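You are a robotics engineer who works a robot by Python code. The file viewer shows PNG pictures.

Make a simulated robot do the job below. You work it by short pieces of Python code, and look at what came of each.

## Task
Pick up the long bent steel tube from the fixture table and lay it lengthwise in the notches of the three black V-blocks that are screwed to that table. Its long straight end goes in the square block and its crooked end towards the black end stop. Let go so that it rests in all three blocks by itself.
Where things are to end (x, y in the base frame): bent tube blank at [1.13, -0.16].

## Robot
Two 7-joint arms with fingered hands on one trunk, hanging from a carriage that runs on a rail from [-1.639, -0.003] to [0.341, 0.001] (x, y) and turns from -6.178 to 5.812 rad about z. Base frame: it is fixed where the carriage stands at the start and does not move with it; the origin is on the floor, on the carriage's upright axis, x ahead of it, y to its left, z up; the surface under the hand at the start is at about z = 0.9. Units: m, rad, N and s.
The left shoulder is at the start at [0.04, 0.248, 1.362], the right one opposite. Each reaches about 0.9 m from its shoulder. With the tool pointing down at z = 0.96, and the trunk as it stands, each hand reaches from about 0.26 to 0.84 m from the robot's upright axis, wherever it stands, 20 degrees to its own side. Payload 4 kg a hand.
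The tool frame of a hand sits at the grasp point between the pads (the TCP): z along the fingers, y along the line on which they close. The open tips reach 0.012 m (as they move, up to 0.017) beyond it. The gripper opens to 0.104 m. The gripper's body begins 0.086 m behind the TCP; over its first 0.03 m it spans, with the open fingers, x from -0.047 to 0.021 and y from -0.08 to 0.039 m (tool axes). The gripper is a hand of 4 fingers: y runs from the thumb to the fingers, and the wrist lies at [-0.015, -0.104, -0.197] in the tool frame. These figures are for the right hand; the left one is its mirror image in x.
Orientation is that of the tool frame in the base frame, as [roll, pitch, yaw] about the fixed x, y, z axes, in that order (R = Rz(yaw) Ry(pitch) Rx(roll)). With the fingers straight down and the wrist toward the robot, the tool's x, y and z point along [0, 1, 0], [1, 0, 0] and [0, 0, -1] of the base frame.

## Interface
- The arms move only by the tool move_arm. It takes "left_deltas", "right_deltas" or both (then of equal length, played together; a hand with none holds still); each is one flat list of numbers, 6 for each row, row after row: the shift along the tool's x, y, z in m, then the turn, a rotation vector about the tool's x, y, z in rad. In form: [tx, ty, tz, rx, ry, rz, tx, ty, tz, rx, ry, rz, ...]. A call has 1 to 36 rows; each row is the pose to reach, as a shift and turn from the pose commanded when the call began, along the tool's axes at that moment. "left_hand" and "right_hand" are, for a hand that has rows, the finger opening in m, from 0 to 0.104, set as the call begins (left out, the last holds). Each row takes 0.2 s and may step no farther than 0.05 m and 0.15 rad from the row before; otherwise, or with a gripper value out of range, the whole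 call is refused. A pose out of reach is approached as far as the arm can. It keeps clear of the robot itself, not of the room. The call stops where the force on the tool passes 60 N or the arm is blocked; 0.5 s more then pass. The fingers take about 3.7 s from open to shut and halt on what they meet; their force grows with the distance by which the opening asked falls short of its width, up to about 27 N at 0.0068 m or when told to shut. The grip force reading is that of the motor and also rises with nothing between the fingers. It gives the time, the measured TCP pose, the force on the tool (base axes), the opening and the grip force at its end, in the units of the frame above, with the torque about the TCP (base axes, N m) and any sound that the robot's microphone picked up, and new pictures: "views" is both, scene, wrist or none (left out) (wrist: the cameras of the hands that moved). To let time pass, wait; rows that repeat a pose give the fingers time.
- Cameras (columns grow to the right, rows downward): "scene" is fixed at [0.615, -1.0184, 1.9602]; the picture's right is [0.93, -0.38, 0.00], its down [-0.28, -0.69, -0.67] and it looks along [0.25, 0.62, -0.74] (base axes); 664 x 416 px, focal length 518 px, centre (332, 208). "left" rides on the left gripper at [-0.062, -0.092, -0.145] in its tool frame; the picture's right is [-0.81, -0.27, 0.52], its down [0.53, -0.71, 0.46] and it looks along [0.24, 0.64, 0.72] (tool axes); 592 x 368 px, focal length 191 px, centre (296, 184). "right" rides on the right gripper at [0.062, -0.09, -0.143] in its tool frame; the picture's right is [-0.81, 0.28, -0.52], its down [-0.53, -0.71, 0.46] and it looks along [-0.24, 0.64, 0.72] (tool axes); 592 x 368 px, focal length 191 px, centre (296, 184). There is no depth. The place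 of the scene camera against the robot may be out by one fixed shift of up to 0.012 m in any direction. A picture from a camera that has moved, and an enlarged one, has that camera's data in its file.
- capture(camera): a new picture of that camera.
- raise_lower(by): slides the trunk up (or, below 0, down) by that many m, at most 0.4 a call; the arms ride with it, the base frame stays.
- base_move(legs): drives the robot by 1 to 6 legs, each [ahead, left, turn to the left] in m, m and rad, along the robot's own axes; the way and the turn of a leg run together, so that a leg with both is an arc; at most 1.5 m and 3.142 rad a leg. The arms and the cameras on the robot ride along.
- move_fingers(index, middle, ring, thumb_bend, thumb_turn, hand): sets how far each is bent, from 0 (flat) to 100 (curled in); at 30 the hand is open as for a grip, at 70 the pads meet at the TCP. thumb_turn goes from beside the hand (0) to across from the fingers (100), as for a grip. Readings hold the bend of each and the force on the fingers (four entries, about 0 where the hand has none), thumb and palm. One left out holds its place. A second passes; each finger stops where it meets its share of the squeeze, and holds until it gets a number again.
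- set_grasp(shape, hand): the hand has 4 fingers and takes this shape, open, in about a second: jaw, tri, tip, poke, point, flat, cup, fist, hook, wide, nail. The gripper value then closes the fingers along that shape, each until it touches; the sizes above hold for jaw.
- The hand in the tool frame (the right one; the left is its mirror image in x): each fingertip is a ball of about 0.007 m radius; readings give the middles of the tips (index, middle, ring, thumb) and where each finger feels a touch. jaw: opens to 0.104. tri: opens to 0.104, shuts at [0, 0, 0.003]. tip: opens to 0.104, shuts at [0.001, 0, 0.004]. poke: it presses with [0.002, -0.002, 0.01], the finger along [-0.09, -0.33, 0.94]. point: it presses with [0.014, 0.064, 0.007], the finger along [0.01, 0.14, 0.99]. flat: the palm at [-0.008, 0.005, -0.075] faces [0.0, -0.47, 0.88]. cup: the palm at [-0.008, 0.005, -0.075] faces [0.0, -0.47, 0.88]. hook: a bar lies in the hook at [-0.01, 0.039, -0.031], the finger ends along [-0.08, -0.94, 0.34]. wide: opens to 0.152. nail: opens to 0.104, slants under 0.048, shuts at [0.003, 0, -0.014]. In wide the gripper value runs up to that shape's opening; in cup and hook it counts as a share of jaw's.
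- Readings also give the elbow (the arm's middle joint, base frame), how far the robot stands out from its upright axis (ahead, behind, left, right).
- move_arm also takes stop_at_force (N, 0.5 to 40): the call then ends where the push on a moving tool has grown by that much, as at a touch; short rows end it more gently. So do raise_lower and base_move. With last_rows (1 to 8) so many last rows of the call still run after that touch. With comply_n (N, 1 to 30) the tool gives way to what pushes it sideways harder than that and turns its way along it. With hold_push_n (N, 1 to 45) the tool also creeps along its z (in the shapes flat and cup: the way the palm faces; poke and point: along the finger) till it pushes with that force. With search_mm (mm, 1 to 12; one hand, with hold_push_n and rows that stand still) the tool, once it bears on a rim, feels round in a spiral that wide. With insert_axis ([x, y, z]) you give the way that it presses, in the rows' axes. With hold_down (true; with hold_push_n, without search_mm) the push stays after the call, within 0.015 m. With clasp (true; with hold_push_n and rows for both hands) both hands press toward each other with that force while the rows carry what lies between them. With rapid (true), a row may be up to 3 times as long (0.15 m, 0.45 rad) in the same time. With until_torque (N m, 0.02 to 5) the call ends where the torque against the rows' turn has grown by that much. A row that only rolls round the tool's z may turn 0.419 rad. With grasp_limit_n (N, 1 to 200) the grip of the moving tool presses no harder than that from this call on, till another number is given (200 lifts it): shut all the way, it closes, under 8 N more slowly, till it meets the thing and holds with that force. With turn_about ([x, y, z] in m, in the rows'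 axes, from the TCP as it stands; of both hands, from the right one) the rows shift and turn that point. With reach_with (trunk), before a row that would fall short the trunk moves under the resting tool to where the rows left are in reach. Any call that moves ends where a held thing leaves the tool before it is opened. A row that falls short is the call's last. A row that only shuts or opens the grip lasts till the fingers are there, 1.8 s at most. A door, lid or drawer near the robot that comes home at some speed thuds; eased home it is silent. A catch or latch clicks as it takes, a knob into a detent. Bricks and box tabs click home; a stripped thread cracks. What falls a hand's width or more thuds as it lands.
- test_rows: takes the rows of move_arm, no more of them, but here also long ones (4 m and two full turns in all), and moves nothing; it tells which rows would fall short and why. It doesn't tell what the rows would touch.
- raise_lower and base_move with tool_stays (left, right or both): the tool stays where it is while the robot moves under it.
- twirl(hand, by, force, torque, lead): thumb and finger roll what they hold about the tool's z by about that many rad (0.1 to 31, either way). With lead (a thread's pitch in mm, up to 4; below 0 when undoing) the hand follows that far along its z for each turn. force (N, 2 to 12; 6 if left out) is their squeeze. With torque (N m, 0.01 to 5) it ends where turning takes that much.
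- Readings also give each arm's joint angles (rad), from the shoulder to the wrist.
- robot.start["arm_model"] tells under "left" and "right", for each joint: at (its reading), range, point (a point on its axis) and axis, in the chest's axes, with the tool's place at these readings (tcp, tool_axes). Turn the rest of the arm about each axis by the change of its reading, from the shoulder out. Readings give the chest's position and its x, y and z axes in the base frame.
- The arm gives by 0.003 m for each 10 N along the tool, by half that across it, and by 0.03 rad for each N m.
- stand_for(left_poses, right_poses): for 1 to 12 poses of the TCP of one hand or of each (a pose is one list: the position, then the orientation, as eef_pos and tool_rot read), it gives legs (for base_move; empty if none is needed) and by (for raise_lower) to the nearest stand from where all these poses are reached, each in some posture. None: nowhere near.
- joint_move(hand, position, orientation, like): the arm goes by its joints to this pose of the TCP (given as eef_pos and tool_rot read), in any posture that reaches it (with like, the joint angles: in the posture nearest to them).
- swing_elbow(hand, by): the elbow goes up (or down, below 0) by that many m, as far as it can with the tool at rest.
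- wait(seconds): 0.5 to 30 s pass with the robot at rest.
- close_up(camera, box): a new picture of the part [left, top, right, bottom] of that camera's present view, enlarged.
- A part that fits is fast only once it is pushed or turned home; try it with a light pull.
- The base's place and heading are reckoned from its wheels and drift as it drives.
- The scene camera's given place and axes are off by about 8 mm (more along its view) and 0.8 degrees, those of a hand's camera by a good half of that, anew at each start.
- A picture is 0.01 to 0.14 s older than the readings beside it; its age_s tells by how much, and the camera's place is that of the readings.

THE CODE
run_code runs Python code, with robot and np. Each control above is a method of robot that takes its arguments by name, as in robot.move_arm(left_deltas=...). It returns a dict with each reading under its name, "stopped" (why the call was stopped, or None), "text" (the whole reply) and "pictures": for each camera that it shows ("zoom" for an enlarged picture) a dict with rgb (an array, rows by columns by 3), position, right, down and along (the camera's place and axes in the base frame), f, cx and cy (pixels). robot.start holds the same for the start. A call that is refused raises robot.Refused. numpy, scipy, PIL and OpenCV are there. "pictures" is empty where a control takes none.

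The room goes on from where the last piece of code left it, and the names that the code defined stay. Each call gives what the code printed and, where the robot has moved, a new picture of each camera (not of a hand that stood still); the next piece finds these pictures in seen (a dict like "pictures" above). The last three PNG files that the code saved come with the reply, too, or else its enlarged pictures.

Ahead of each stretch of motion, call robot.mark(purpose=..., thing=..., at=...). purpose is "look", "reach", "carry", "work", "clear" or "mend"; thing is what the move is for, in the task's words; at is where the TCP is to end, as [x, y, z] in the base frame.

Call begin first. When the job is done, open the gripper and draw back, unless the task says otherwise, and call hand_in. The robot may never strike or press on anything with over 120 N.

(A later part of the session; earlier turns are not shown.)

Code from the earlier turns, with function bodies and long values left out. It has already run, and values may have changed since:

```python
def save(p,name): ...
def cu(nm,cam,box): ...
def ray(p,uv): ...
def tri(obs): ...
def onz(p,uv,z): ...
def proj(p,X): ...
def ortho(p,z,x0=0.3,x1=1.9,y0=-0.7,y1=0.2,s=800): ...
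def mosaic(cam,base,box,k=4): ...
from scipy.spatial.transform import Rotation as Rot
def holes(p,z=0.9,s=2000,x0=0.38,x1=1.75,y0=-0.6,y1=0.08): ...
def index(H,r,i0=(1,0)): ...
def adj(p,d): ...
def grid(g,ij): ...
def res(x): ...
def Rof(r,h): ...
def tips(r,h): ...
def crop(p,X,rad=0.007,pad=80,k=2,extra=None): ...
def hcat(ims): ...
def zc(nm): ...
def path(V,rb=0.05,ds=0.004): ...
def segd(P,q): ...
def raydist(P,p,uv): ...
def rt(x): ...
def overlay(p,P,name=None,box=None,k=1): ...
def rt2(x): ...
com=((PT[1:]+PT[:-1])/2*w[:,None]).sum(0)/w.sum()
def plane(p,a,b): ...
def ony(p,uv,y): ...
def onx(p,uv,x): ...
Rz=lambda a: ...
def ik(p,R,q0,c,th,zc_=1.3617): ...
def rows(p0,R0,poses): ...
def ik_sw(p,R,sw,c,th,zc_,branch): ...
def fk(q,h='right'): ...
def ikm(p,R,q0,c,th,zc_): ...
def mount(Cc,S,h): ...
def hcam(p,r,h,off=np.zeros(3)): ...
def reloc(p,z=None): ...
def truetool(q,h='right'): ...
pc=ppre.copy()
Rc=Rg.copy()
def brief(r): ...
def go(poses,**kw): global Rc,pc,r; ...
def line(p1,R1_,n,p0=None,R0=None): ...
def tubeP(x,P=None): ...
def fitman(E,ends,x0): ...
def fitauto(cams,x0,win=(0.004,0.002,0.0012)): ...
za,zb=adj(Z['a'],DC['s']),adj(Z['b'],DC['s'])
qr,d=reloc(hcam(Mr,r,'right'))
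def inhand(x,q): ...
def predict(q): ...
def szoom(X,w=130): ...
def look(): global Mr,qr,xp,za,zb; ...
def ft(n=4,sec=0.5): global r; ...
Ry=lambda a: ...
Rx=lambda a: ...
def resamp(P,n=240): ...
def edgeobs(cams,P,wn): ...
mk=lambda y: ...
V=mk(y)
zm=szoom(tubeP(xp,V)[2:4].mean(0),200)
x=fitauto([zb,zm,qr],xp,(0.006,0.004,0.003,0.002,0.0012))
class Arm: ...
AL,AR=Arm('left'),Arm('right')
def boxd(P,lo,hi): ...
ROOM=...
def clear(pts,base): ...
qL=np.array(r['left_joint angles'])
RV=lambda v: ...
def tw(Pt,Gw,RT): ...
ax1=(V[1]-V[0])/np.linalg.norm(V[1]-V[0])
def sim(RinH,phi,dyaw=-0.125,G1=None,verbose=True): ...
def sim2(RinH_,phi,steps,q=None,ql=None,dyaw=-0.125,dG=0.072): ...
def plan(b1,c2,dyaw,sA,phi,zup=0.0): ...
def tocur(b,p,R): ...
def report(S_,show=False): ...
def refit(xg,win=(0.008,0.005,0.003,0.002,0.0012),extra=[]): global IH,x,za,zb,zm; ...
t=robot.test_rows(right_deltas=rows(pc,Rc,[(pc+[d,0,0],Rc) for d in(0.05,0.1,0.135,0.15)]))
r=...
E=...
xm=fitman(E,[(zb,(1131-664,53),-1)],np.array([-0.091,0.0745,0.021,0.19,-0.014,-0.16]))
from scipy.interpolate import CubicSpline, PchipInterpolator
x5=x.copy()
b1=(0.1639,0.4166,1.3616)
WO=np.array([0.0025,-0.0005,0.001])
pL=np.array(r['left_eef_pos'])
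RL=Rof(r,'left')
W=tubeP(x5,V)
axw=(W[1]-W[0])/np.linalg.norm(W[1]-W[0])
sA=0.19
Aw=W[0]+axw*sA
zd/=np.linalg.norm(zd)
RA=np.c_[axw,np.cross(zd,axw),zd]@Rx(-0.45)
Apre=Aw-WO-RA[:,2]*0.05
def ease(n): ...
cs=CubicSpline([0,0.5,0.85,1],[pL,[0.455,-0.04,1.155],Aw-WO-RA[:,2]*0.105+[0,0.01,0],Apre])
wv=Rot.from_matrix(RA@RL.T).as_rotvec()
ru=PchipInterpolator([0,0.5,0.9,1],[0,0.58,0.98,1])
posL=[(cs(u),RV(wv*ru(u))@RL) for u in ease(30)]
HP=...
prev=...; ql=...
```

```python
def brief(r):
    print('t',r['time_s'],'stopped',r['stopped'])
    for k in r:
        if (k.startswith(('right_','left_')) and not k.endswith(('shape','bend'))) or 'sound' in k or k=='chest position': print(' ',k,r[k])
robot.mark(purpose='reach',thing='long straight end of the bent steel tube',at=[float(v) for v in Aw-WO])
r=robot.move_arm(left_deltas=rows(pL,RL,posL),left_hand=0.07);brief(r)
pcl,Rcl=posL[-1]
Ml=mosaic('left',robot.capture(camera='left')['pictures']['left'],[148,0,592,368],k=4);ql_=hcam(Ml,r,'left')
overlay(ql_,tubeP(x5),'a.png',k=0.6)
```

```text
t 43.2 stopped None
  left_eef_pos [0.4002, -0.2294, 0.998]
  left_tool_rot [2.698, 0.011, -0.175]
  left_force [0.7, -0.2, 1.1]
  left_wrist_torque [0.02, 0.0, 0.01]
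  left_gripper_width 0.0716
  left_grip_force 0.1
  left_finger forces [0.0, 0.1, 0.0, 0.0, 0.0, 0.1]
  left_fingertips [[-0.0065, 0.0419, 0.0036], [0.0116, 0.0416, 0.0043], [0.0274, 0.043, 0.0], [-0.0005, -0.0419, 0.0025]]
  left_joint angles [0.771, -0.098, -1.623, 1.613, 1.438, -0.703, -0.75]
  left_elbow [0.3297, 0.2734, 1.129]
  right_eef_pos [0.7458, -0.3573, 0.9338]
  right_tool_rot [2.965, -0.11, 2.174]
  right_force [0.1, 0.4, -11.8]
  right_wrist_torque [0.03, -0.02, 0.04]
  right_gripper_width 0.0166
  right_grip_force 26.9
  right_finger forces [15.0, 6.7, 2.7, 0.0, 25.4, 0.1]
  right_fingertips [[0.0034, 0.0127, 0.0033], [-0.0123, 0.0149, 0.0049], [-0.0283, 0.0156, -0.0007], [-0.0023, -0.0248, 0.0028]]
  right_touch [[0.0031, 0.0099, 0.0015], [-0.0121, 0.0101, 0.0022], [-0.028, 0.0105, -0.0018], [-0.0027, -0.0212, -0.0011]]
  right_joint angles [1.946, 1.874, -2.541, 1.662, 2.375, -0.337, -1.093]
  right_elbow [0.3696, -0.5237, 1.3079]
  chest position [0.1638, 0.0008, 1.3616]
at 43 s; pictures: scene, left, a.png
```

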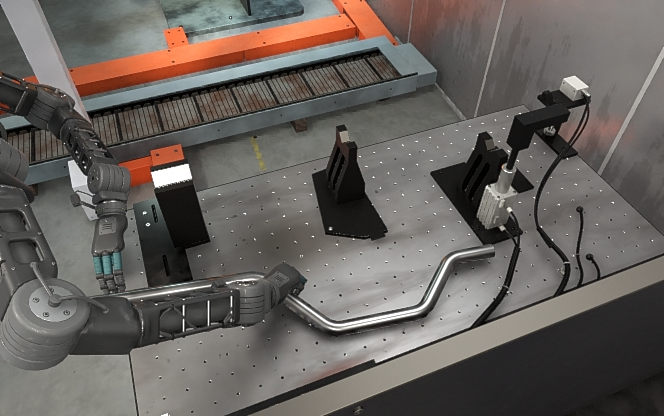

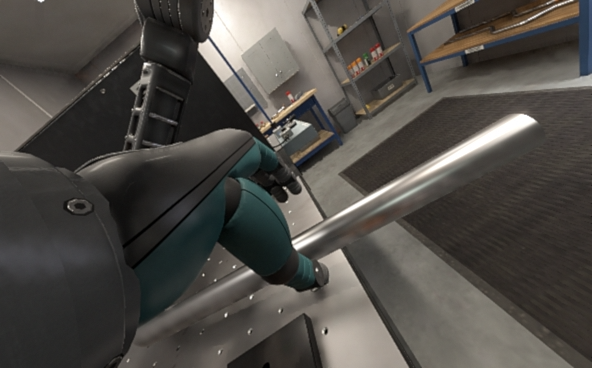

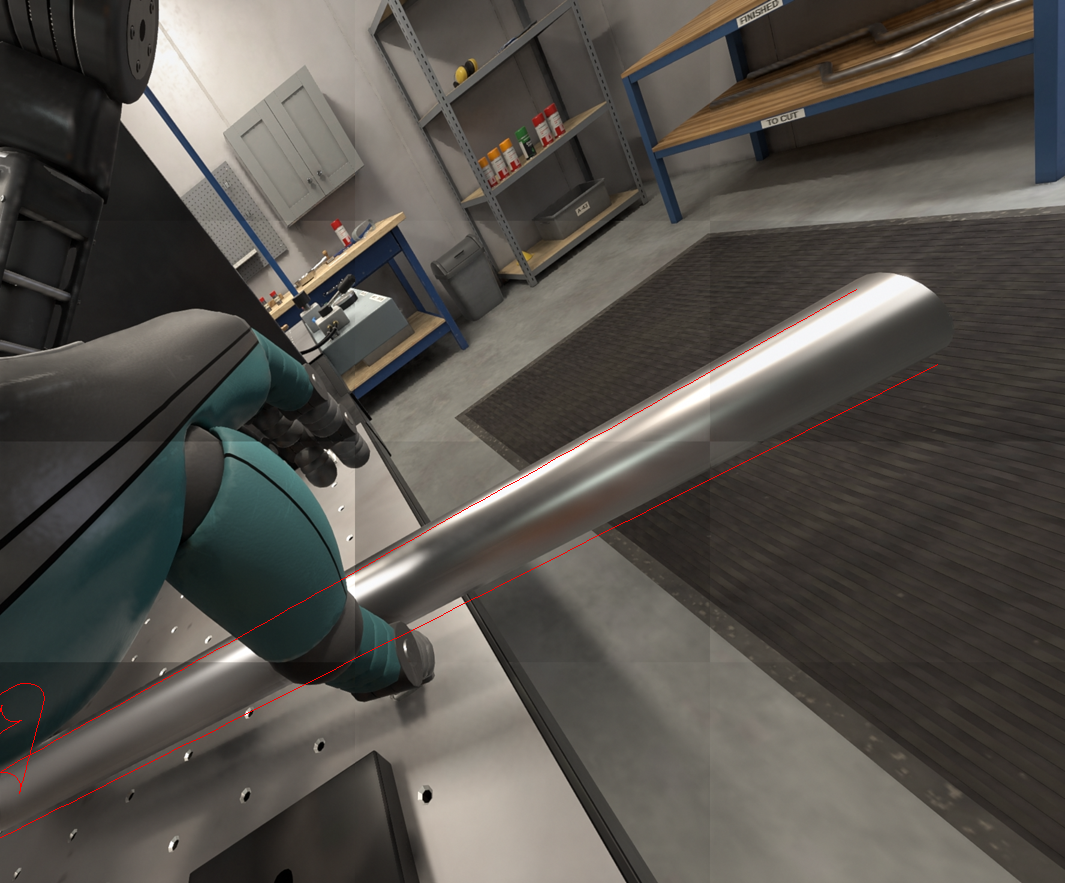

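```python
zf=szoom(np.array(r['left_eef_pos']),110)
hcat([crop(zf,tips(r,'left')+WO,pad=50,k=3),crop(ql_,tips(r,'left'),pad=70,k=1)]).save('c.png')
look();refit(x5,(0.003,0.002,0.0012))
```

```text
holes 67 rms 1.2 d [-0.0006  0.0002 -0.0011  0.0022  0.0001 -0.0014]
pred [-0.0917  0.0738  0.0215  0.1945 -0.0088 -0.1493]
auto [-0.0913  0.0742  0.0214  0.1918 -0.007  -0.1499] 509 8e-05
[[ 0.2081 -0.2178  0.9568]
 [ 0.7081 -0.3075  0.9503]
 [ 0.823  -0.4817  0.9192]
 [ 1.0347 -0.5134  0.9177]
 [ 1.1545 -0.4169  0.9389]
 [ 1.2661 -0.4333  0.9381]]
in hand [-0.0074 -0.0019 -0.0066] [0.0533 0.0325 0.0436]
at 43 s; pictures: c.png, a.png, b.png
```

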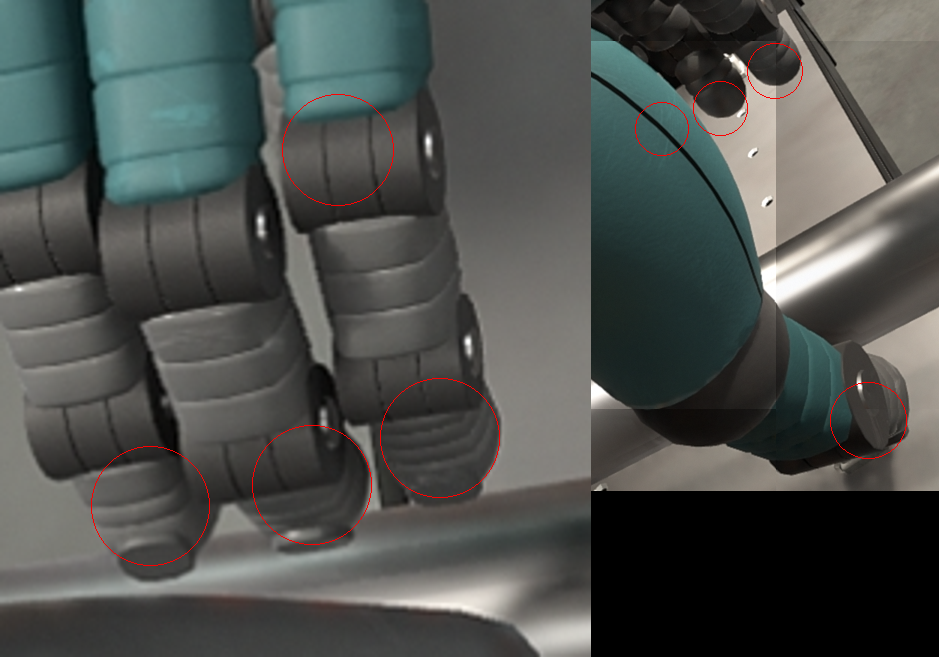

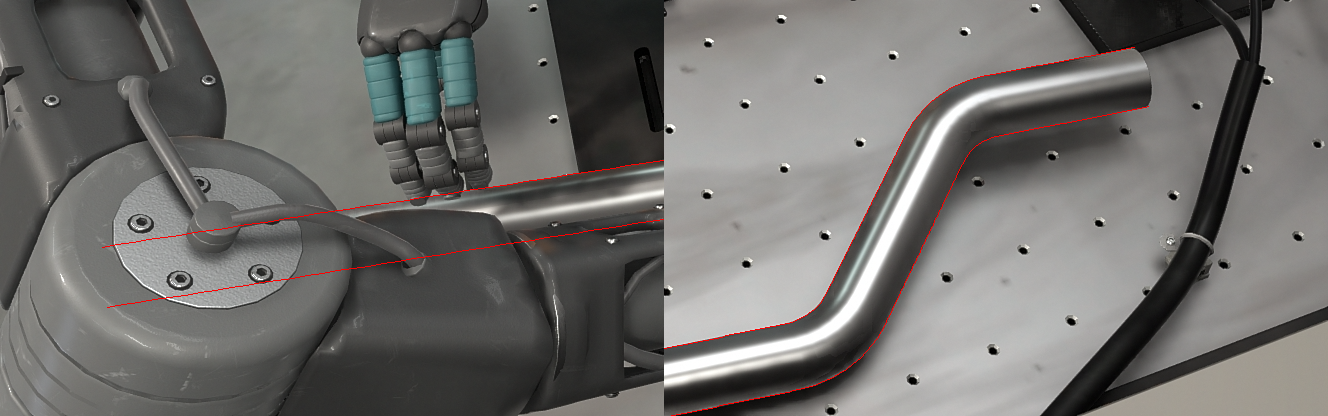

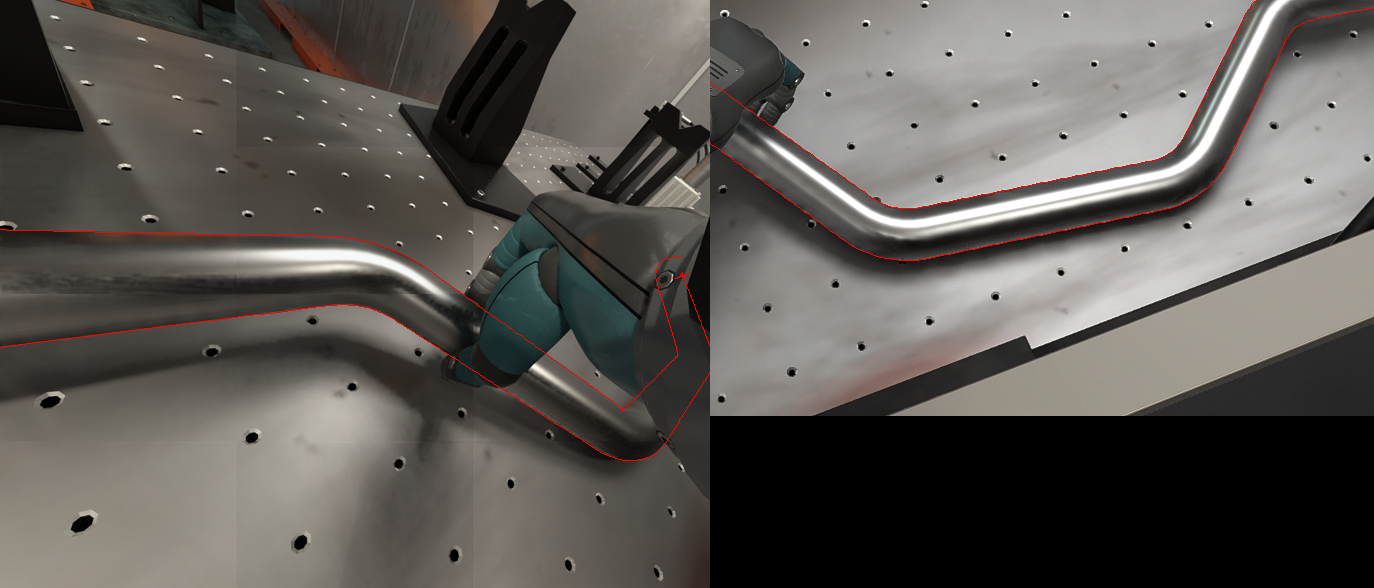

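```python
tgt=Aw-WO+RA[:,2]*0.002
P_=line(tgt,RA,5,pcl,Rcl)
r=robot.move_arm(left_deltas=rows(pcl,Rcl,P_),left_hand=0.055);print(r['stopped'],r['left_eef_pos'],r['left_force'],r['left_finger forces'])
pcl,Rcl=P_[-1]
if r['stopped'] is None:
    r=robot.move_arm(left_deltas=[0.0]*12,left_hand=0.0);brief(r)
    look();refit(x,(0.005,0.003,0.002,0.0012))
    print('tube axis in left tool',Rof(r,'left').T@(tubeP(x,(V[0]+ax1*sA)[None])[0]-WO-r['left_eef_pos']))
```

```text
None [0.393, -0.2517, 0.9506] [0.1, -1.1, -0.5] [0.1, 0.0, 0.0, 0.0, 0.0, 0.0]
t 46.8 stopped None
  left_eef_pos [0.3929, -0.2517, 0.9506]
  left_tool_rot [2.699, 0.011, -0.178]
  left_force [0.8, -0.2, 0.5]
  left_mean force [-0.1, 0.1, 0.21]
  left_wrist_torque [-0.01, -0.02, -0.14]
  left_gripper_width 0.025
  left_grip_force 26.5
  left_finger forces [13.1, 7.2, 4.4, 0.0, 24.8, 0.0]
  left_fingertips [[-0.0045, 0.0198, 0.0045], [0.0118, 0.0201, 0.0031], [0.027, 0.0199, -0.0004], [-0.0002, -0.022, 0.0029]]
  left_touch [[-0.005, 0.0146, 0.0019], [0.0108, 0.014, 0.0012], [0.0266, 0.0158, -0.0005], [-0.0009, -0.0185, 0.0004]]
  left_joint angles [0.644, -0.155, -1.621, 1.459, 1.424, -0.705, -0.895]
  left_elbow [0.3077, 0.2435, 1.109]
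  right_eef_pos [0.7457, -0.3574, 0.9339]
  right_tool_rot [2.965, -0.11, 2.174]
  right_force [-0.3, -0.3, -12.3]
  right_mean force [0.09, 0.1, -12.11]
  right_wrist_torque [-0.04, 0.01, 0.07]
  right_gripper_width 0.0166
  right_grip_force 26.8
  right_finger forces [15.4, 7.0, 2.3, 0.0, 24.9, 0.0]
  right_fingertips [[0.0034, 0.0127, 0.0033], [-0.0123, 0.0149, 0.0049], [-0.0283, 0.0156, -0.0007], [-0.0023, -0.0248, 0.0028]]
  right_touch [[0.0027, 0.0095, 0.0021], [-0.0124, 0.0102, 0.002], [-0.0276, 0.01, -0.0021], [-0.0027, -0.0209, -0.0014]]
  right_joint angles [1.939, 1.874, -2.534, 1.663, 2.372, -0.339, -1.089]
  right_elbow [0.3668, -0.5272, 1.3096]
  chest position [0.1646, 0.001, 1.3615]
holes 68 rms 1.08 d [-0.0006  0.0002 -0.0011  0.0016  0.0005 -0.0003]
pred [-0.0915  0.0742  0.0214  0.1912 -0.0066 -0.1488]
auto [-0.0917  0.0746  0.0215  0.1858 -0.0051 -0.1562] 514 0.0001
[[ 0.2087 -0.2141  0.9577]
 [ 0.7081 -0.3069  0.9502]
 [ 0.8218 -0.482   0.9198]
 [ 1.0333 -0.515   0.9178]
 [ 1.1538 -0.4191  0.9381]
 [ 1.2653 -0.4362  0.9371]]
in hand [-0.007  -0.0019 -0.0067] [0.0574 0.0284 0.0509]
tube axis in left tool [-0.0006 -0.0016 -0.0044]
at 47 s; pictures: scene, left, a.png, b.png
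```

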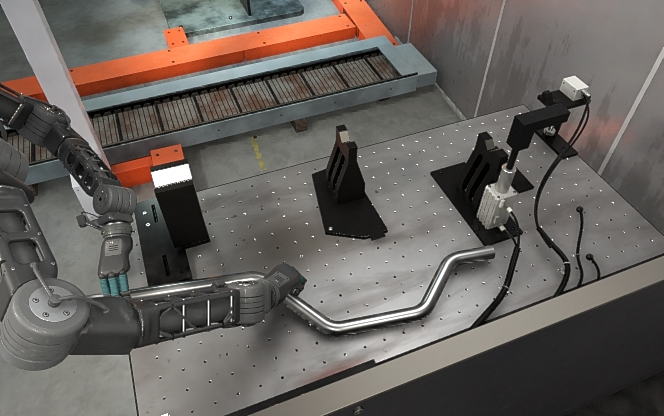

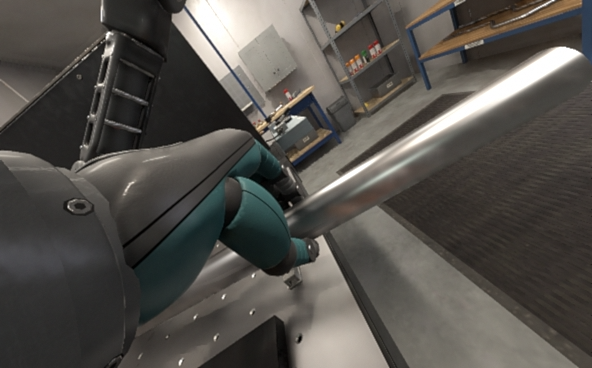

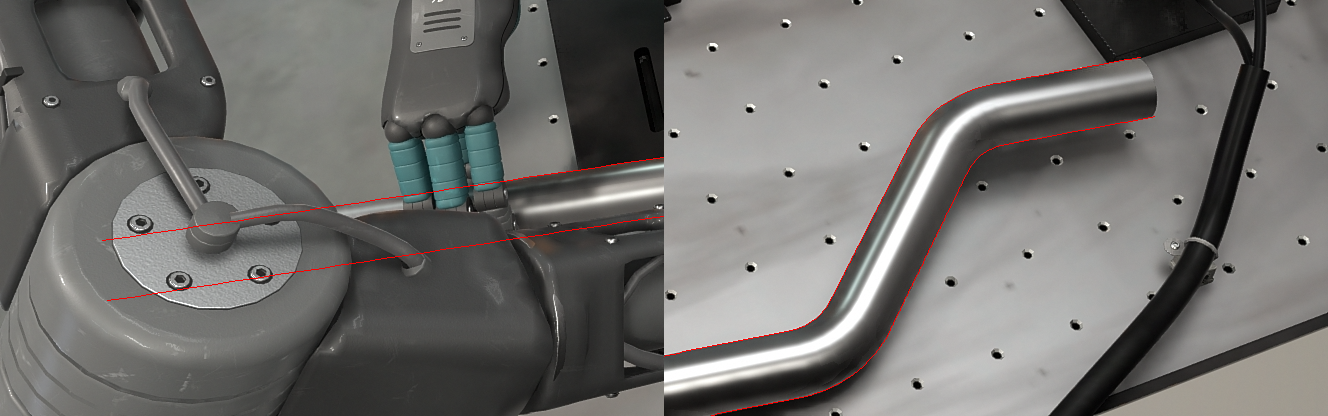

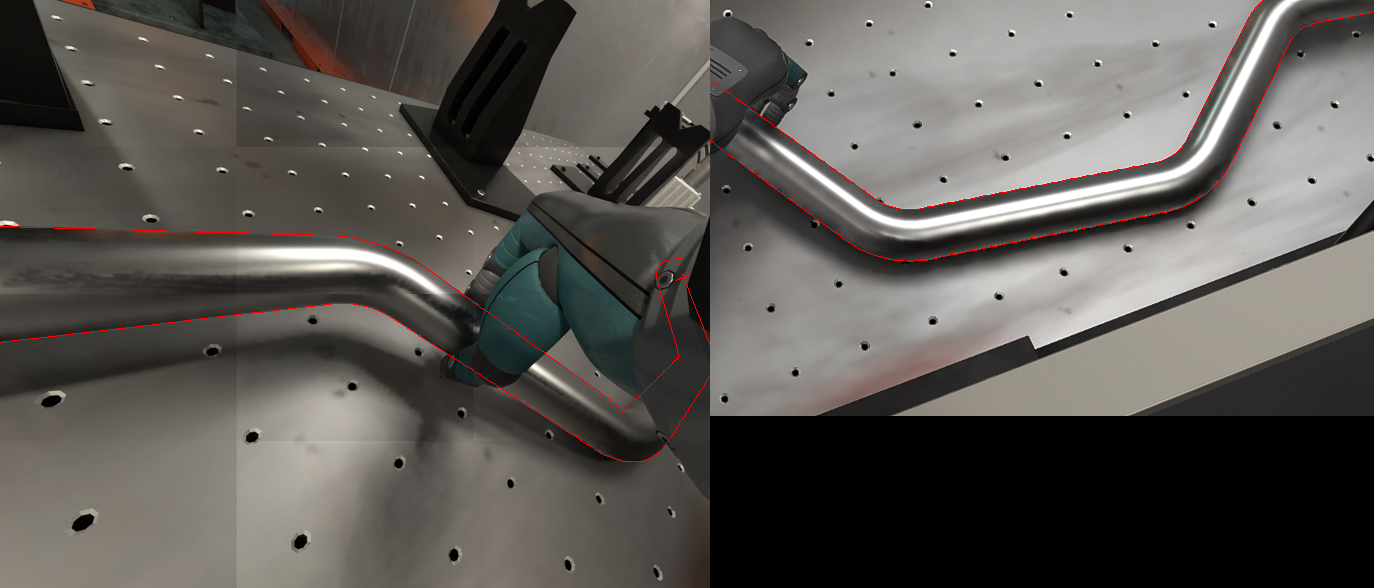

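```python
x6=x.copy()
def sync():
    global pc,Rc,pcl,Rcl
    pc,Rc=np.array(r['right_eef_pos']),Rof(r,'right');pcl,Rcl=np.array(r['left_eef_pos']),Rof(r,'left')
def both(xfrom,xs):
    R0=RV(xfrom[3:]);c0=com+xfrom[:3]-WO;Rr=[];Ll=[]
    for xx in xs:
        D=RV(xx[3:])@R0.T;c1=com+xx[:3]-WO
        Rr.append((c1+D@(pc-c0),D@Rc));Ll.append((c1+D@(pcl-c0),D@Rcl))
    return dict(right_deltas=rows(pc,Rc,Rr),left_deltas=rows(pcl,Rcl,Ll)),Rr,Ll
def tshort(kw): return [ln for ln in robot.test_rows(**kw)['text'].split('\n') if 'fingertips' not in ln]
sync()
K=np.array([[-0.094,0.078,0.09,0,0,-0.156],[-0.092,0.095,0.19,0,0,-0.14],[-0.082,0.175,0.245,0,0,-0.01],[0.02,0.255,0.25,0,0,0.0],[0.137,0.2985,0.25,0,0,0]])
kw,Rr,Ll=both(x6,K);print(tshort(kw))
def simrows(Rr,Ll,b,every=1):
    q=np.array(r['right_joint angles']);ql=np.array(r['left_joint angles']);pr=((pc,Rc),(pcl,Rcl))
    for i,cur in enumerate(zip(Rr,Ll)):
        for u in np.linspace(0,1,6)[1:]:
            P=[(a[0]+(c[0]-a[0])*u,RV(Rot.from_matrix(c[1]@a[1].T).as_rotvec()*u)@a[1]) for a,c in zip(pr,cur)]
            q,e,pts=AR.ik(*P[0],q,b,it=4);ql,el,pl=AL.ik(*P[1],ql,b,it=4)
        cam=(P[1][0]+P[1][1]@[-0.062,-0.092,-0.145]-[b[0],0,b[2]])@Rz(b[1]);pr=cur
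        if i%every==every-1:print(q.round(2),pts[3].round(2),ql.round(2),pl[3].round(2),np.round(clear(pl,b),3),'cam',round(boxd(cam,[-.09,-.25,-.17],[.10,.25,.4])-0.035,3),'hand',round(min(boxd((HP*[1,.6,1])@P[1][1].T+P[1][0],*bx).min() for bx in ROOM),3))
simrows(Rr,Ll,b1)
kw,Rr,Ll=both(x6,[x6+(K[0]-x6)*u for u in ease(13)]);tt=tshort(kw);print(tt)
if 'every row' in tt[0]:
    robot.mark(purpose='carry',thing='long bent steel tube',at=[1.138,-0.134,1.10])
    r=robot.move_arm(**kw);brief(r);look();refit(xp,(0.005,0.003,0.002,0.0012))
```

```text
['every row is in reach']
[ 1.32  1.88 -1.86  1.89  1.7  -0.36 -0.35] [ 0.37 -0.53  1.37] [ 0.6  -0.08 -1.54  1.57  1.55 -0.69 -1.02] [0.29 0.27 1.1 ] [0.029 0.049] cam 0.097 hand 0.057
[ 1.37  1.98 -1.63  2.01  1.68 -0.63 -0.26] [ 0.34 -0.53  1.38] [ 0.74 -0.07 -1.48  1.8   1.43 -0.72 -0.67] [0.32 0.28 1.13] [0.037 0.086] cam 0.018 hand 0.095
[ 1.41  1.85 -1.48  2.07  1.64 -0.79 -0.15] [ 0.38 -0.53  1.37] [ 0.79  0.02 -1.41  2.03  1.19 -0.74 -0.31] [0.32 0.32 1.14] [0.051 0.146] cam 0.002 hand 0.112
[ 1.43  1.45 -1.44  1.75  1.55 -0.86 -0.04] [ 0.49 -0.47  1.36] [ 0.86  0.12 -1.24  1.86  1.62 -0.83 -0.69] [0.33 0.36 1.16] [0.068 0.134] cam 0.124 hand 0.017
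[ 1.45  1.05 -1.42  1.19  1.63 -0.91 -0.26] [ 0.58 -0.38  1.34] [ 0.94  0.01 -1.09  1.43  1.85 -1.02 -1.01] [0.36 0.33 1.18] [0.059 0.16 ] cam 0.249 hand 0.017
['every row is in reach']
t 50.0 stopped stopped in row 12 (left hand): the held thing left the tool; the commanded pose is now the measured one
  left_eef_pos [0.3923, -0.248, 1.0019]
  left_tool_rot [2.516, -0.001, -0.183]
  left_force [0.1, -0.9, 1.6]
  left_wrist_torque [0.07, 0.05, 0.01]
  left_gripper_width 0.0078
  left_grip_force 2.7
  left_finger forces [0.0, 0.0, 0.1, 0.0, 0.0, 1.5]
  left_fingertips [[-0.0057, 0.0069, 0.0024], [0.0117, 0.005, 0.0013], [0.0268, 0.0144, 0.0004], [-0.0004, -0.0026, -0.0021]]
  left_joint angles [0.59, -0.086, -1.529, 1.566, 1.555, -0.698, -1.031]
  left_elbow [0.2916, 0.2623, 1.0958]
  right_eef_pos [0.7419, -0.3548, 0.992]
  right_tool_rot [3.072, 0.018, 2.167]
  right_force [-0.6, -0.2, -16.1]
  right_wrist_torque [0.04, -0.16, -0.02]
  right_gripper_width 0.0159
  right_grip_force 27.0
  right_finger forces [13.7, 7.3, 2.6, 0.1, 25.9, 0.0]
  right_fingertips [[0.008, 0.0129, 0.0032], [-0.0115, 0.0133, 0.0033], [-0.0269, 0.0135, -0.0002], [0.002, -0.0239, 0.0028]]
  right_touch [[0.0077, 0.0099, 0.0], [-0.0113, 0.0088, 0.0021], [-0.0273, 0.0086, -0.0003], [0.0002, -0.0208, -0.001]]
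  right_joint angles [1.401, 1.881, -1.941, 1.876, 1.721, -0.347, -0.391]
  right_elbow [0.3641, -0.5322, 1.3609]
  chest position [0.1643, 0.0012, 1.3615]
holes 78 rms 0.75 d [-0.0003  0.      0.0005 -0.0004 -0.0006 -0.0014]
pred [-0.095   0.0776  0.0825  0.017  -0.0034 -0.1596]
auto [-0.0952  0.0824  0.0753 -0.0007 -0.0269 -0.1705] 151 0.00039
[[ 0.2077 -0.1973  0.9786]
 [ 0.7055 -0.2977  0.9923]
 [ 0.8165 -0.4771  0.9958]
 [ 1.0274 -0.5132  1.0015]
 [ 1.1494 -0.4171  1.0045]
 [ 1.2606 -0.4358  1.0075]]
in hand [-0.0027  0.0001  0.0005] [ 0.0494 -0.0002  0.0608]
at 51 s; pictures: scene, right, left, a.png, b.png
```

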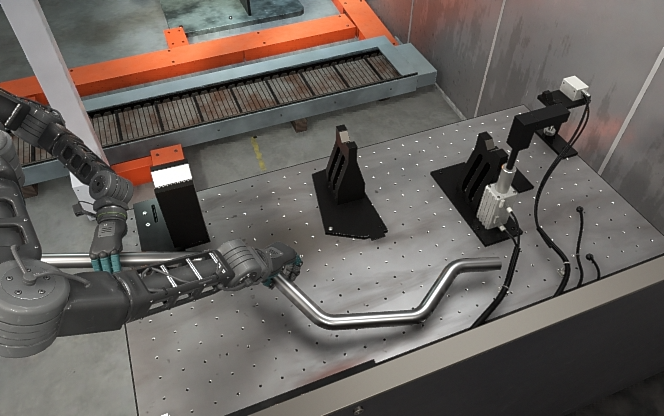

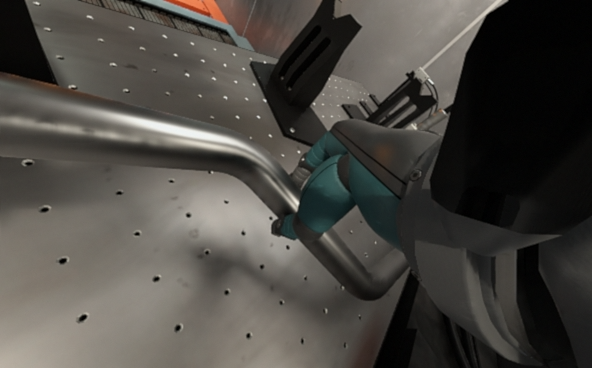

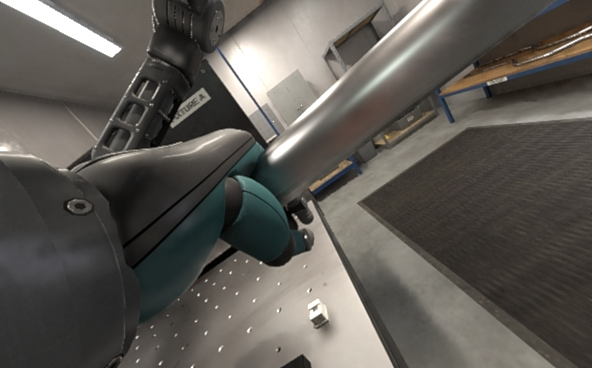

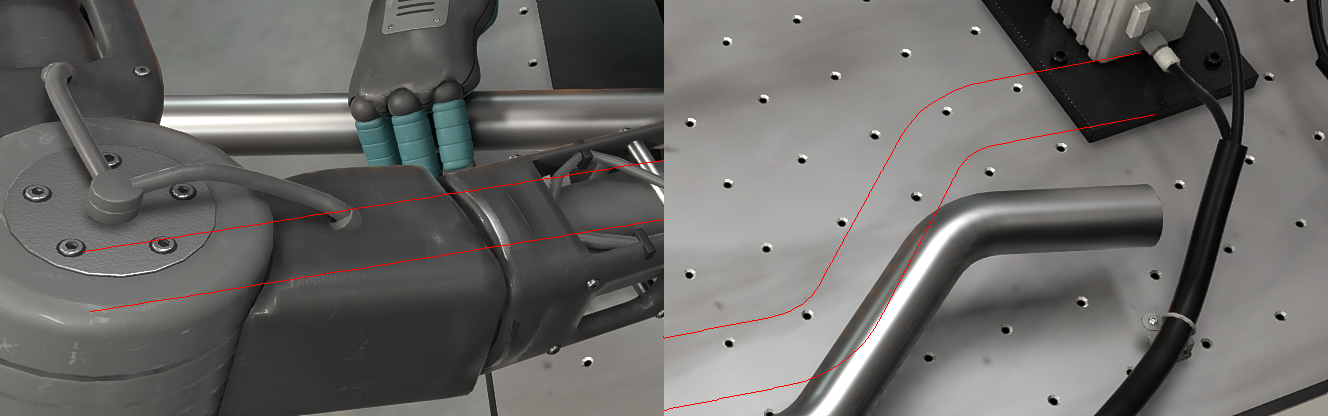

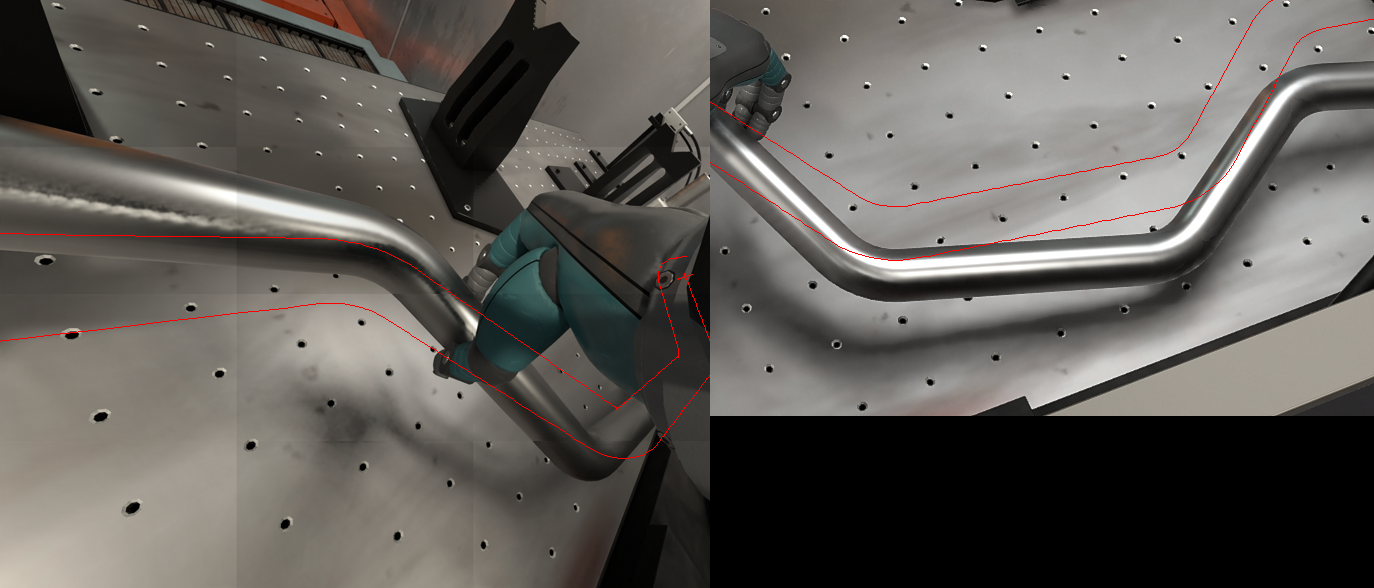

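```python
R7=r
E=[(za,u) for u in[(200,95),(300,94),(300,156),(540,90),(500,150),(640,89)]]+[(zb,(u[0]-664,u[1])) for u in[(1080,189),(1080,250),(880,285),(932,318)]]+[(zm,(u[0]-710,u[1])) for u in[(1000,241),(1000,293)]]+[(qr,np.array(u)/.4) for u in[(0,116),(0,249),(200,163),(200,265),(340,275),(590,481)]]
xm=fitman(E,[(zb,(1149-664,215),-1)],np.array([-0.095,0.078,0.082,0.1,0.09,-0.19]))
refit(xm,(0.003,0.002,0.0012))
W=tubeP(x,V);Rl=Rof(r,'left');a=Rl.T@(W[0]-WO-r['left_eef_pos']);b=Rl.T@(W[1]-WO-r['left_eef_pos']);print('axis in left tool',a+(b-a)*(-a[0])/(b-a)[0],(b-a)/np.linalg.norm(b-a))
print(r['left_bend'],r['text'][-700:])
cu('c','left',[200,100,360,270]);
```

```text
man [-0.0941  0.0767  0.0825  0.2368  0.0833 -0.2512] 0.002
auto [-0.096   0.0779  0.0812  0.2698  0.0664 -0.2589] 597 9e-05
[[ 0.2247 -0.1642  1.0722]
 [ 0.7108 -0.3016  1.0181]
 [ 0.8043 -0.4828  0.9639]
 [ 1.0109 -0.5347  0.9427]
 [ 1.1414 -0.4527  0.9618]
 [ 1.2503 -0.4798  0.9507]]
in hand [-0.0061 -0.0026 -0.0055] [-0.0395  0.2676  0.1602]
axis in left tool [ 0.      0.0007 -0.0608] [0.99   0.0114 0.1409]
[70.0, 71.0, 66.0, 67.0, 100.0] 7, 0.0099, 0.0], [-0.0113, 0.0088, 0.0021], [-0.0273, 0.0086, -0.0003], [0.0002, -0.0208, -0.001]]
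right_joint angles: [1.401, 1.881, -1.941, 1.876, 1.721, -0.347, -0.391]
right_elbow: [0.3641, -0.5322, 1.3609]
left joints allow a turn about the tool's z of: [0.698, -1.396]
right joints allow a turn about the tool's z of: [0.0, 0.0]
trunk travel left (down, up): [-0.483, 0.28]
robot x, y, heading: [0.1675, -0.0025, 0.419]
stands out: [0.437, 0.104, 0.31, 0.648]
chest position: [0.1643, 0.0012, 1.3615]
chest axes: [[0.9145, 0.4047, -0.0007], [-0.4047, 0.9145, 0.001], [0.0011, -0.0006, 1.0]]
stopped in row 12 (left hand): the held thing left the tool; the commanded pose is now the measured one
c {'f': 414.1, 'cx': 330.6, 'cy': 181.8} (368, 592, 3)
at 51 s; pictures: a.png, b.png, c.png
```

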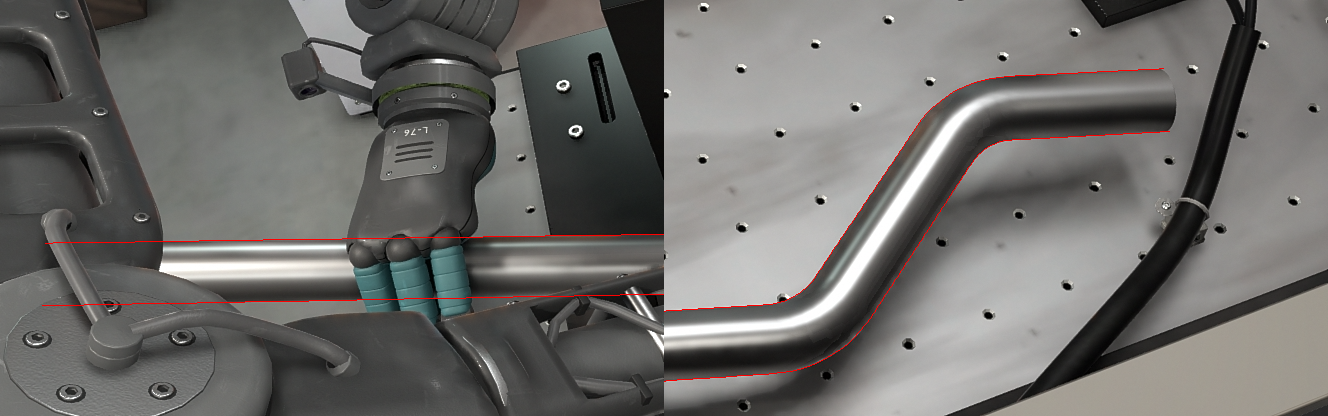

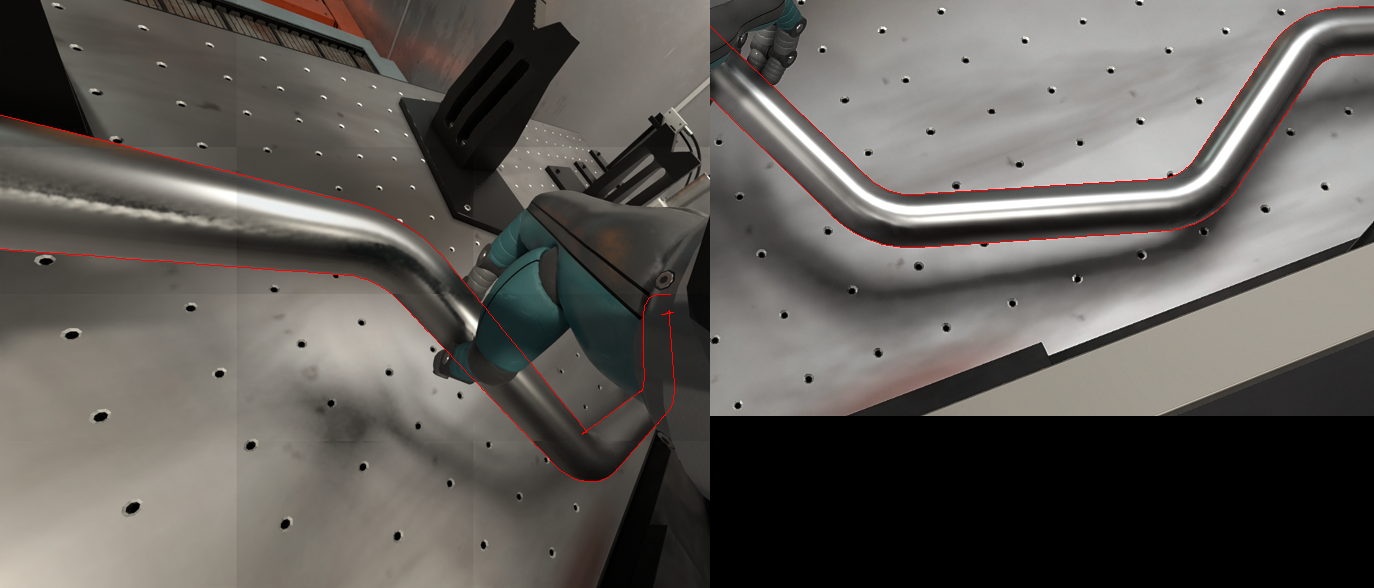

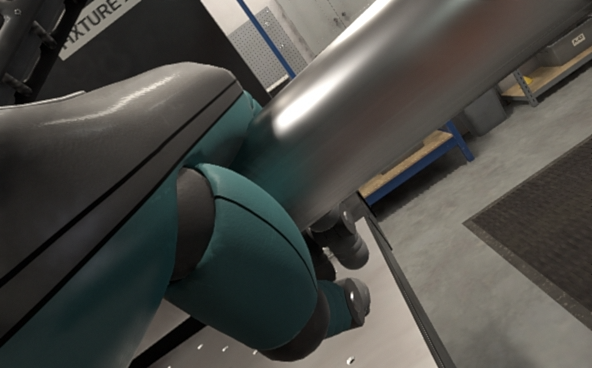

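```python
x7=x.copy()
def ft2(n=3):
    global r
    D=[]
    for i in range(n):
        r=robot.wait(seconds=0.5);D.append(np.r_[r['right_mean force'],r['right_wrist_torque'],r['left_mean force'],r['left_wrist_torque']]);print(D[-1],r['right_finger forces'],r['left_finger forces'])
    D=np.mean(D,0);Fr,Tr,Fl,Tl=D.reshape(4,3);pr_=np.array(r['right_eef_pos']);pl_=np.array(r['left_eef_pos'])
    T=Tr+Tl+np.cross(pl_-pr_,Fl);F=Fr+Fl;print('mean',D,'weight',F,'com rel right TCP',T[1]/-F[2],T[0]/F[2])
    B=pr_+Rof(r,'right')@[-0.003,-0.0055,-0.003];u=(B-pl_);u[2]=0;u/=np.linalg.norm(u)
    print('roll torque on right grip',(Tr+np.cross(pr_-B,Fr))@u,'all',Tr+np.cross(pr_-B,Fr))
    return D
D7=ft2(3);look();refit(x7,(0.003,0.002,0.0012))
```

```text
[  0.02   0.42 -15.79   0.15  -0.18   0.06   0.01   0.29   1.3    0.03   0.01   0.01] [13.8, 6.9, 2.9, 0.0, 26.1, 0.1] [2.7, 0.1, 0.1, 0.1, 2.9, 2.3]
[ -0.23  -0.46 -15.58   0.09  -0.19   0.13  -0.03  -0.02   1.92   0.07   0.04  -0.01] [13.8, 6.8, 2.7, 0.0, 26.1, 0.1] [6.0, 0.0, 0.0, 0.0, 6.2, 2.6]
[ -0.73   0.16 -15.88   0.12  -0.16   0.09   0.48   0.34   1.45   0.06   0.03  -0.05] [13.8, 7.0, 3.0, 0.0, 26.0, 0.0] [12.3, 0.0, 0.0, 0.0, 11.9, 2.6]
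mean [ -0.3133   0.04   -15.75     0.12    -0.1767   0.0933   0.1533   0.2033   1.5567   0.0533   0.0267  -0.0167] weight [ -0.16     0.2433 -14.1933] com rel right TCP 0.027885791451385623 -0.02375955847815876
roll torque on right grip 0.06890944480365829 all [ 0.031  -0.128   0.0952]
holes 79 rms 0.88 d [-0.0003 -0.0001  0.0002  0.0001  0.0023 -0.0021]
pred [-0.0961  0.0781  0.0811  0.271   0.0669 -0.2555]
auto [-0.0961  0.0781  0.0811  0.2807  0.0625 -0.2637] 591 8e-05
[[ 0.2254 -0.1618  1.0718]
 [ 0.711  -0.3014  1.0185]
 [ 0.8037 -0.4826  0.9629]
 [ 1.0101 -0.5355  0.9421]
 [ 1.1409 -0.4544  0.9626]
 [ 1.2498 -0.4821  0.9517]]
in hand [-0.0062 -0.0026 -0.0054] [-0.0488  0.2723  0.1687]
at 52 s; pictures: scene, left, a.png, b.png
```

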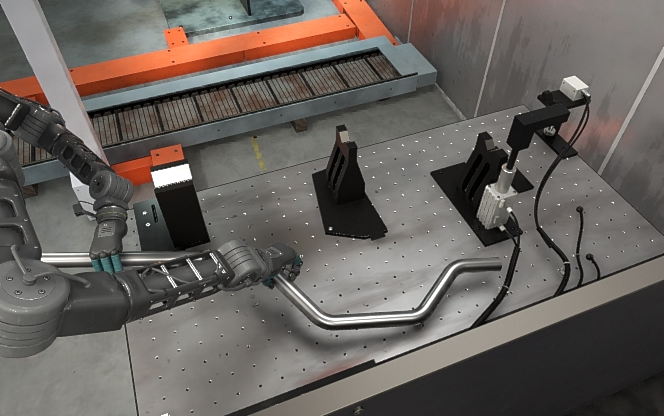

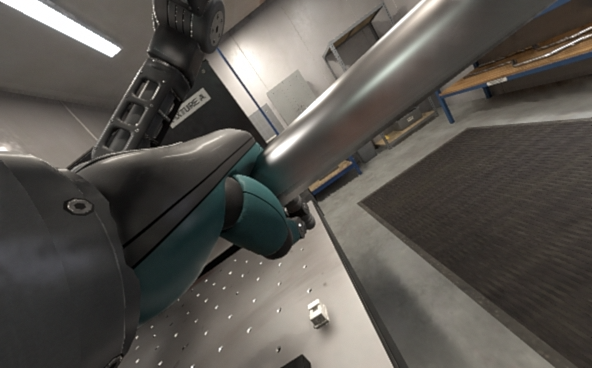

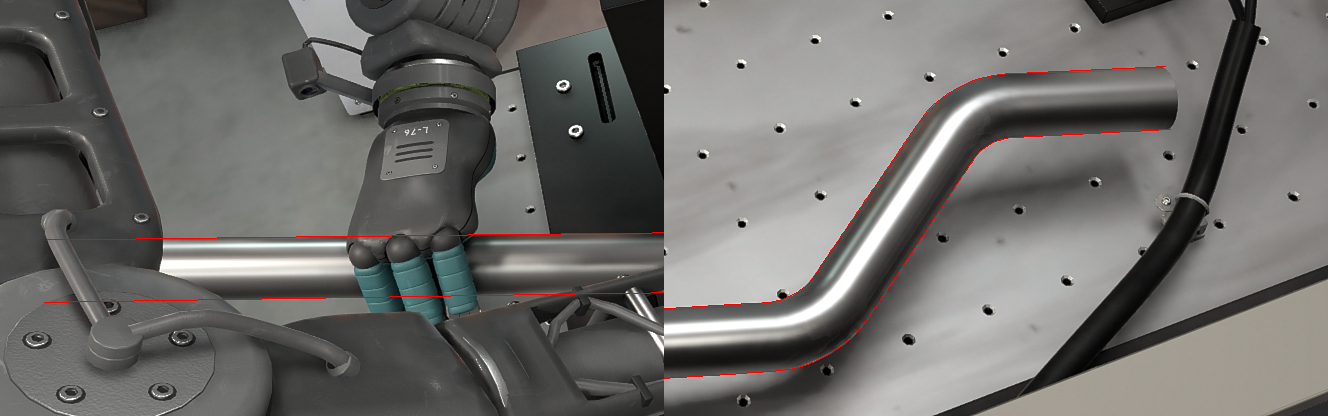

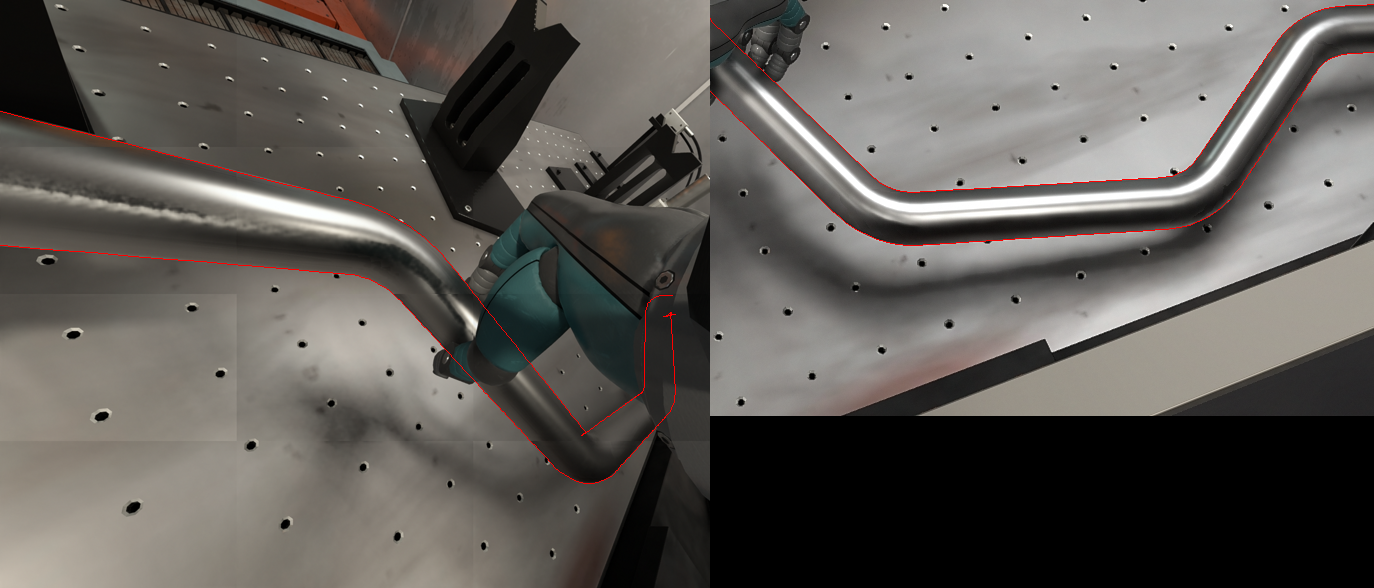

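```python
robot.mark(purpose='mend',thing='long straight end of the bent steel tube',at=[float(v) for v in r['left_eef_pos']])
def lf(r): print(r['stopped'],r['left_bend'],r['left_finger forces'],r['left_fingertips'],r.get('left_touch'),r['left_force'],r['right_force'],r['right_finger forces'])
r=robot.move_fingers(hand='left',thumb_bend=42);lf(r)
r=robot.move_fingers(hand='left',index=100,middle=100,ring=100);lf(r)
look();refit(x,(0.008,0.005,0.003,0.002,0.0012))
def leftaxis():
    W=tubeP(x,V);Rl=Rof(r,'left');a=Rl.T@(W[0]-WO-r['left_eef_pos']);b=Rl.T@(W[1]-WO-r['left_eef_pos']);u=(b-a)/np.linalg.norm(b-a);print('axis in left tool',a+(b-a)*(-a[0])/(b-a)[0],u,'s',-a[0]/u[0])
leftaxis();cu('c','left',[200,100,360,270])
```

```text
None [78.0, 75.0, 72.0, 40.0, 100.0] [3.1, 0.1, 0.0, 0.0, 2.7, 0.6] [[-0.0023, -0.0194, -0.0068], [0.0095, -0.0094, -0.0025], [0.0284, -0.0002, 0.0002], [0.0039, -0.0452, 0.0023]] [[-0.0085, 0.0095, -0.0575], None, None, [-0.0098, -0.0209, -0.0739]] [0.7, 0.0, 1.5] [-0.9, 1.1, -16.4] [13.9, 7.1, 2.7, 0.0, 25.7, 0.0]
None [76.0, 84.0, 84.0, 43.0, 100.0] [0.1, 0.1, 1.4, 0.0, 1.5, 1.7] [[-0.0046, -0.0117, -0.0041], [0.0103, -0.0207, -0.0226], [0.0231, -0.025, -0.0249], [0.0071, -0.0463, 0.0017]] [None, None, [0.03, 0.0139, -0.0558], [-0.0092, -0.0205, -0.074]] [1.0, -0.1, 1.8] [-1.8, 1.1, -15.8] [12.1, 6.5, 4.6, 0.1, 25.9, 0.0]
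holes 79 rms 1.05 d [-0.0003 -0.0003 -0.      0.0004  0.0004 -0.0019]
pred [-0.0961  0.0781  0.0808  0.2798  0.0609 -0.2623]
auto [-0.0952  0.0757  0.0826  0.5026 -0.0137 -0.296 ] 576 9e-05
[[ 0.2307 -0.1514  1.0669]
 [ 0.7129 -0.3072  1.0299]
 [ 0.8031 -0.4786  0.9463]
 [ 1.008  -0.539   0.9337]
 [ 1.1394 -0.472   0.9825]
 [ 1.2476 -0.5036  0.976 ]]
in hand [-0.0088 -0.0031 -0.0072] [-0.2432  0.4017  0.2103]
axis in left tool [ 0.     -0.0041 -0.0658] [0.9893 0.0606 0.1326] s 0.18148380375421408
c {'f': 414.1, 'cx': 330.6, 'cy': 181.8} (368, 592, 3)
at 54 s; pictures: scene, left, a.png, b.png, c.png
```

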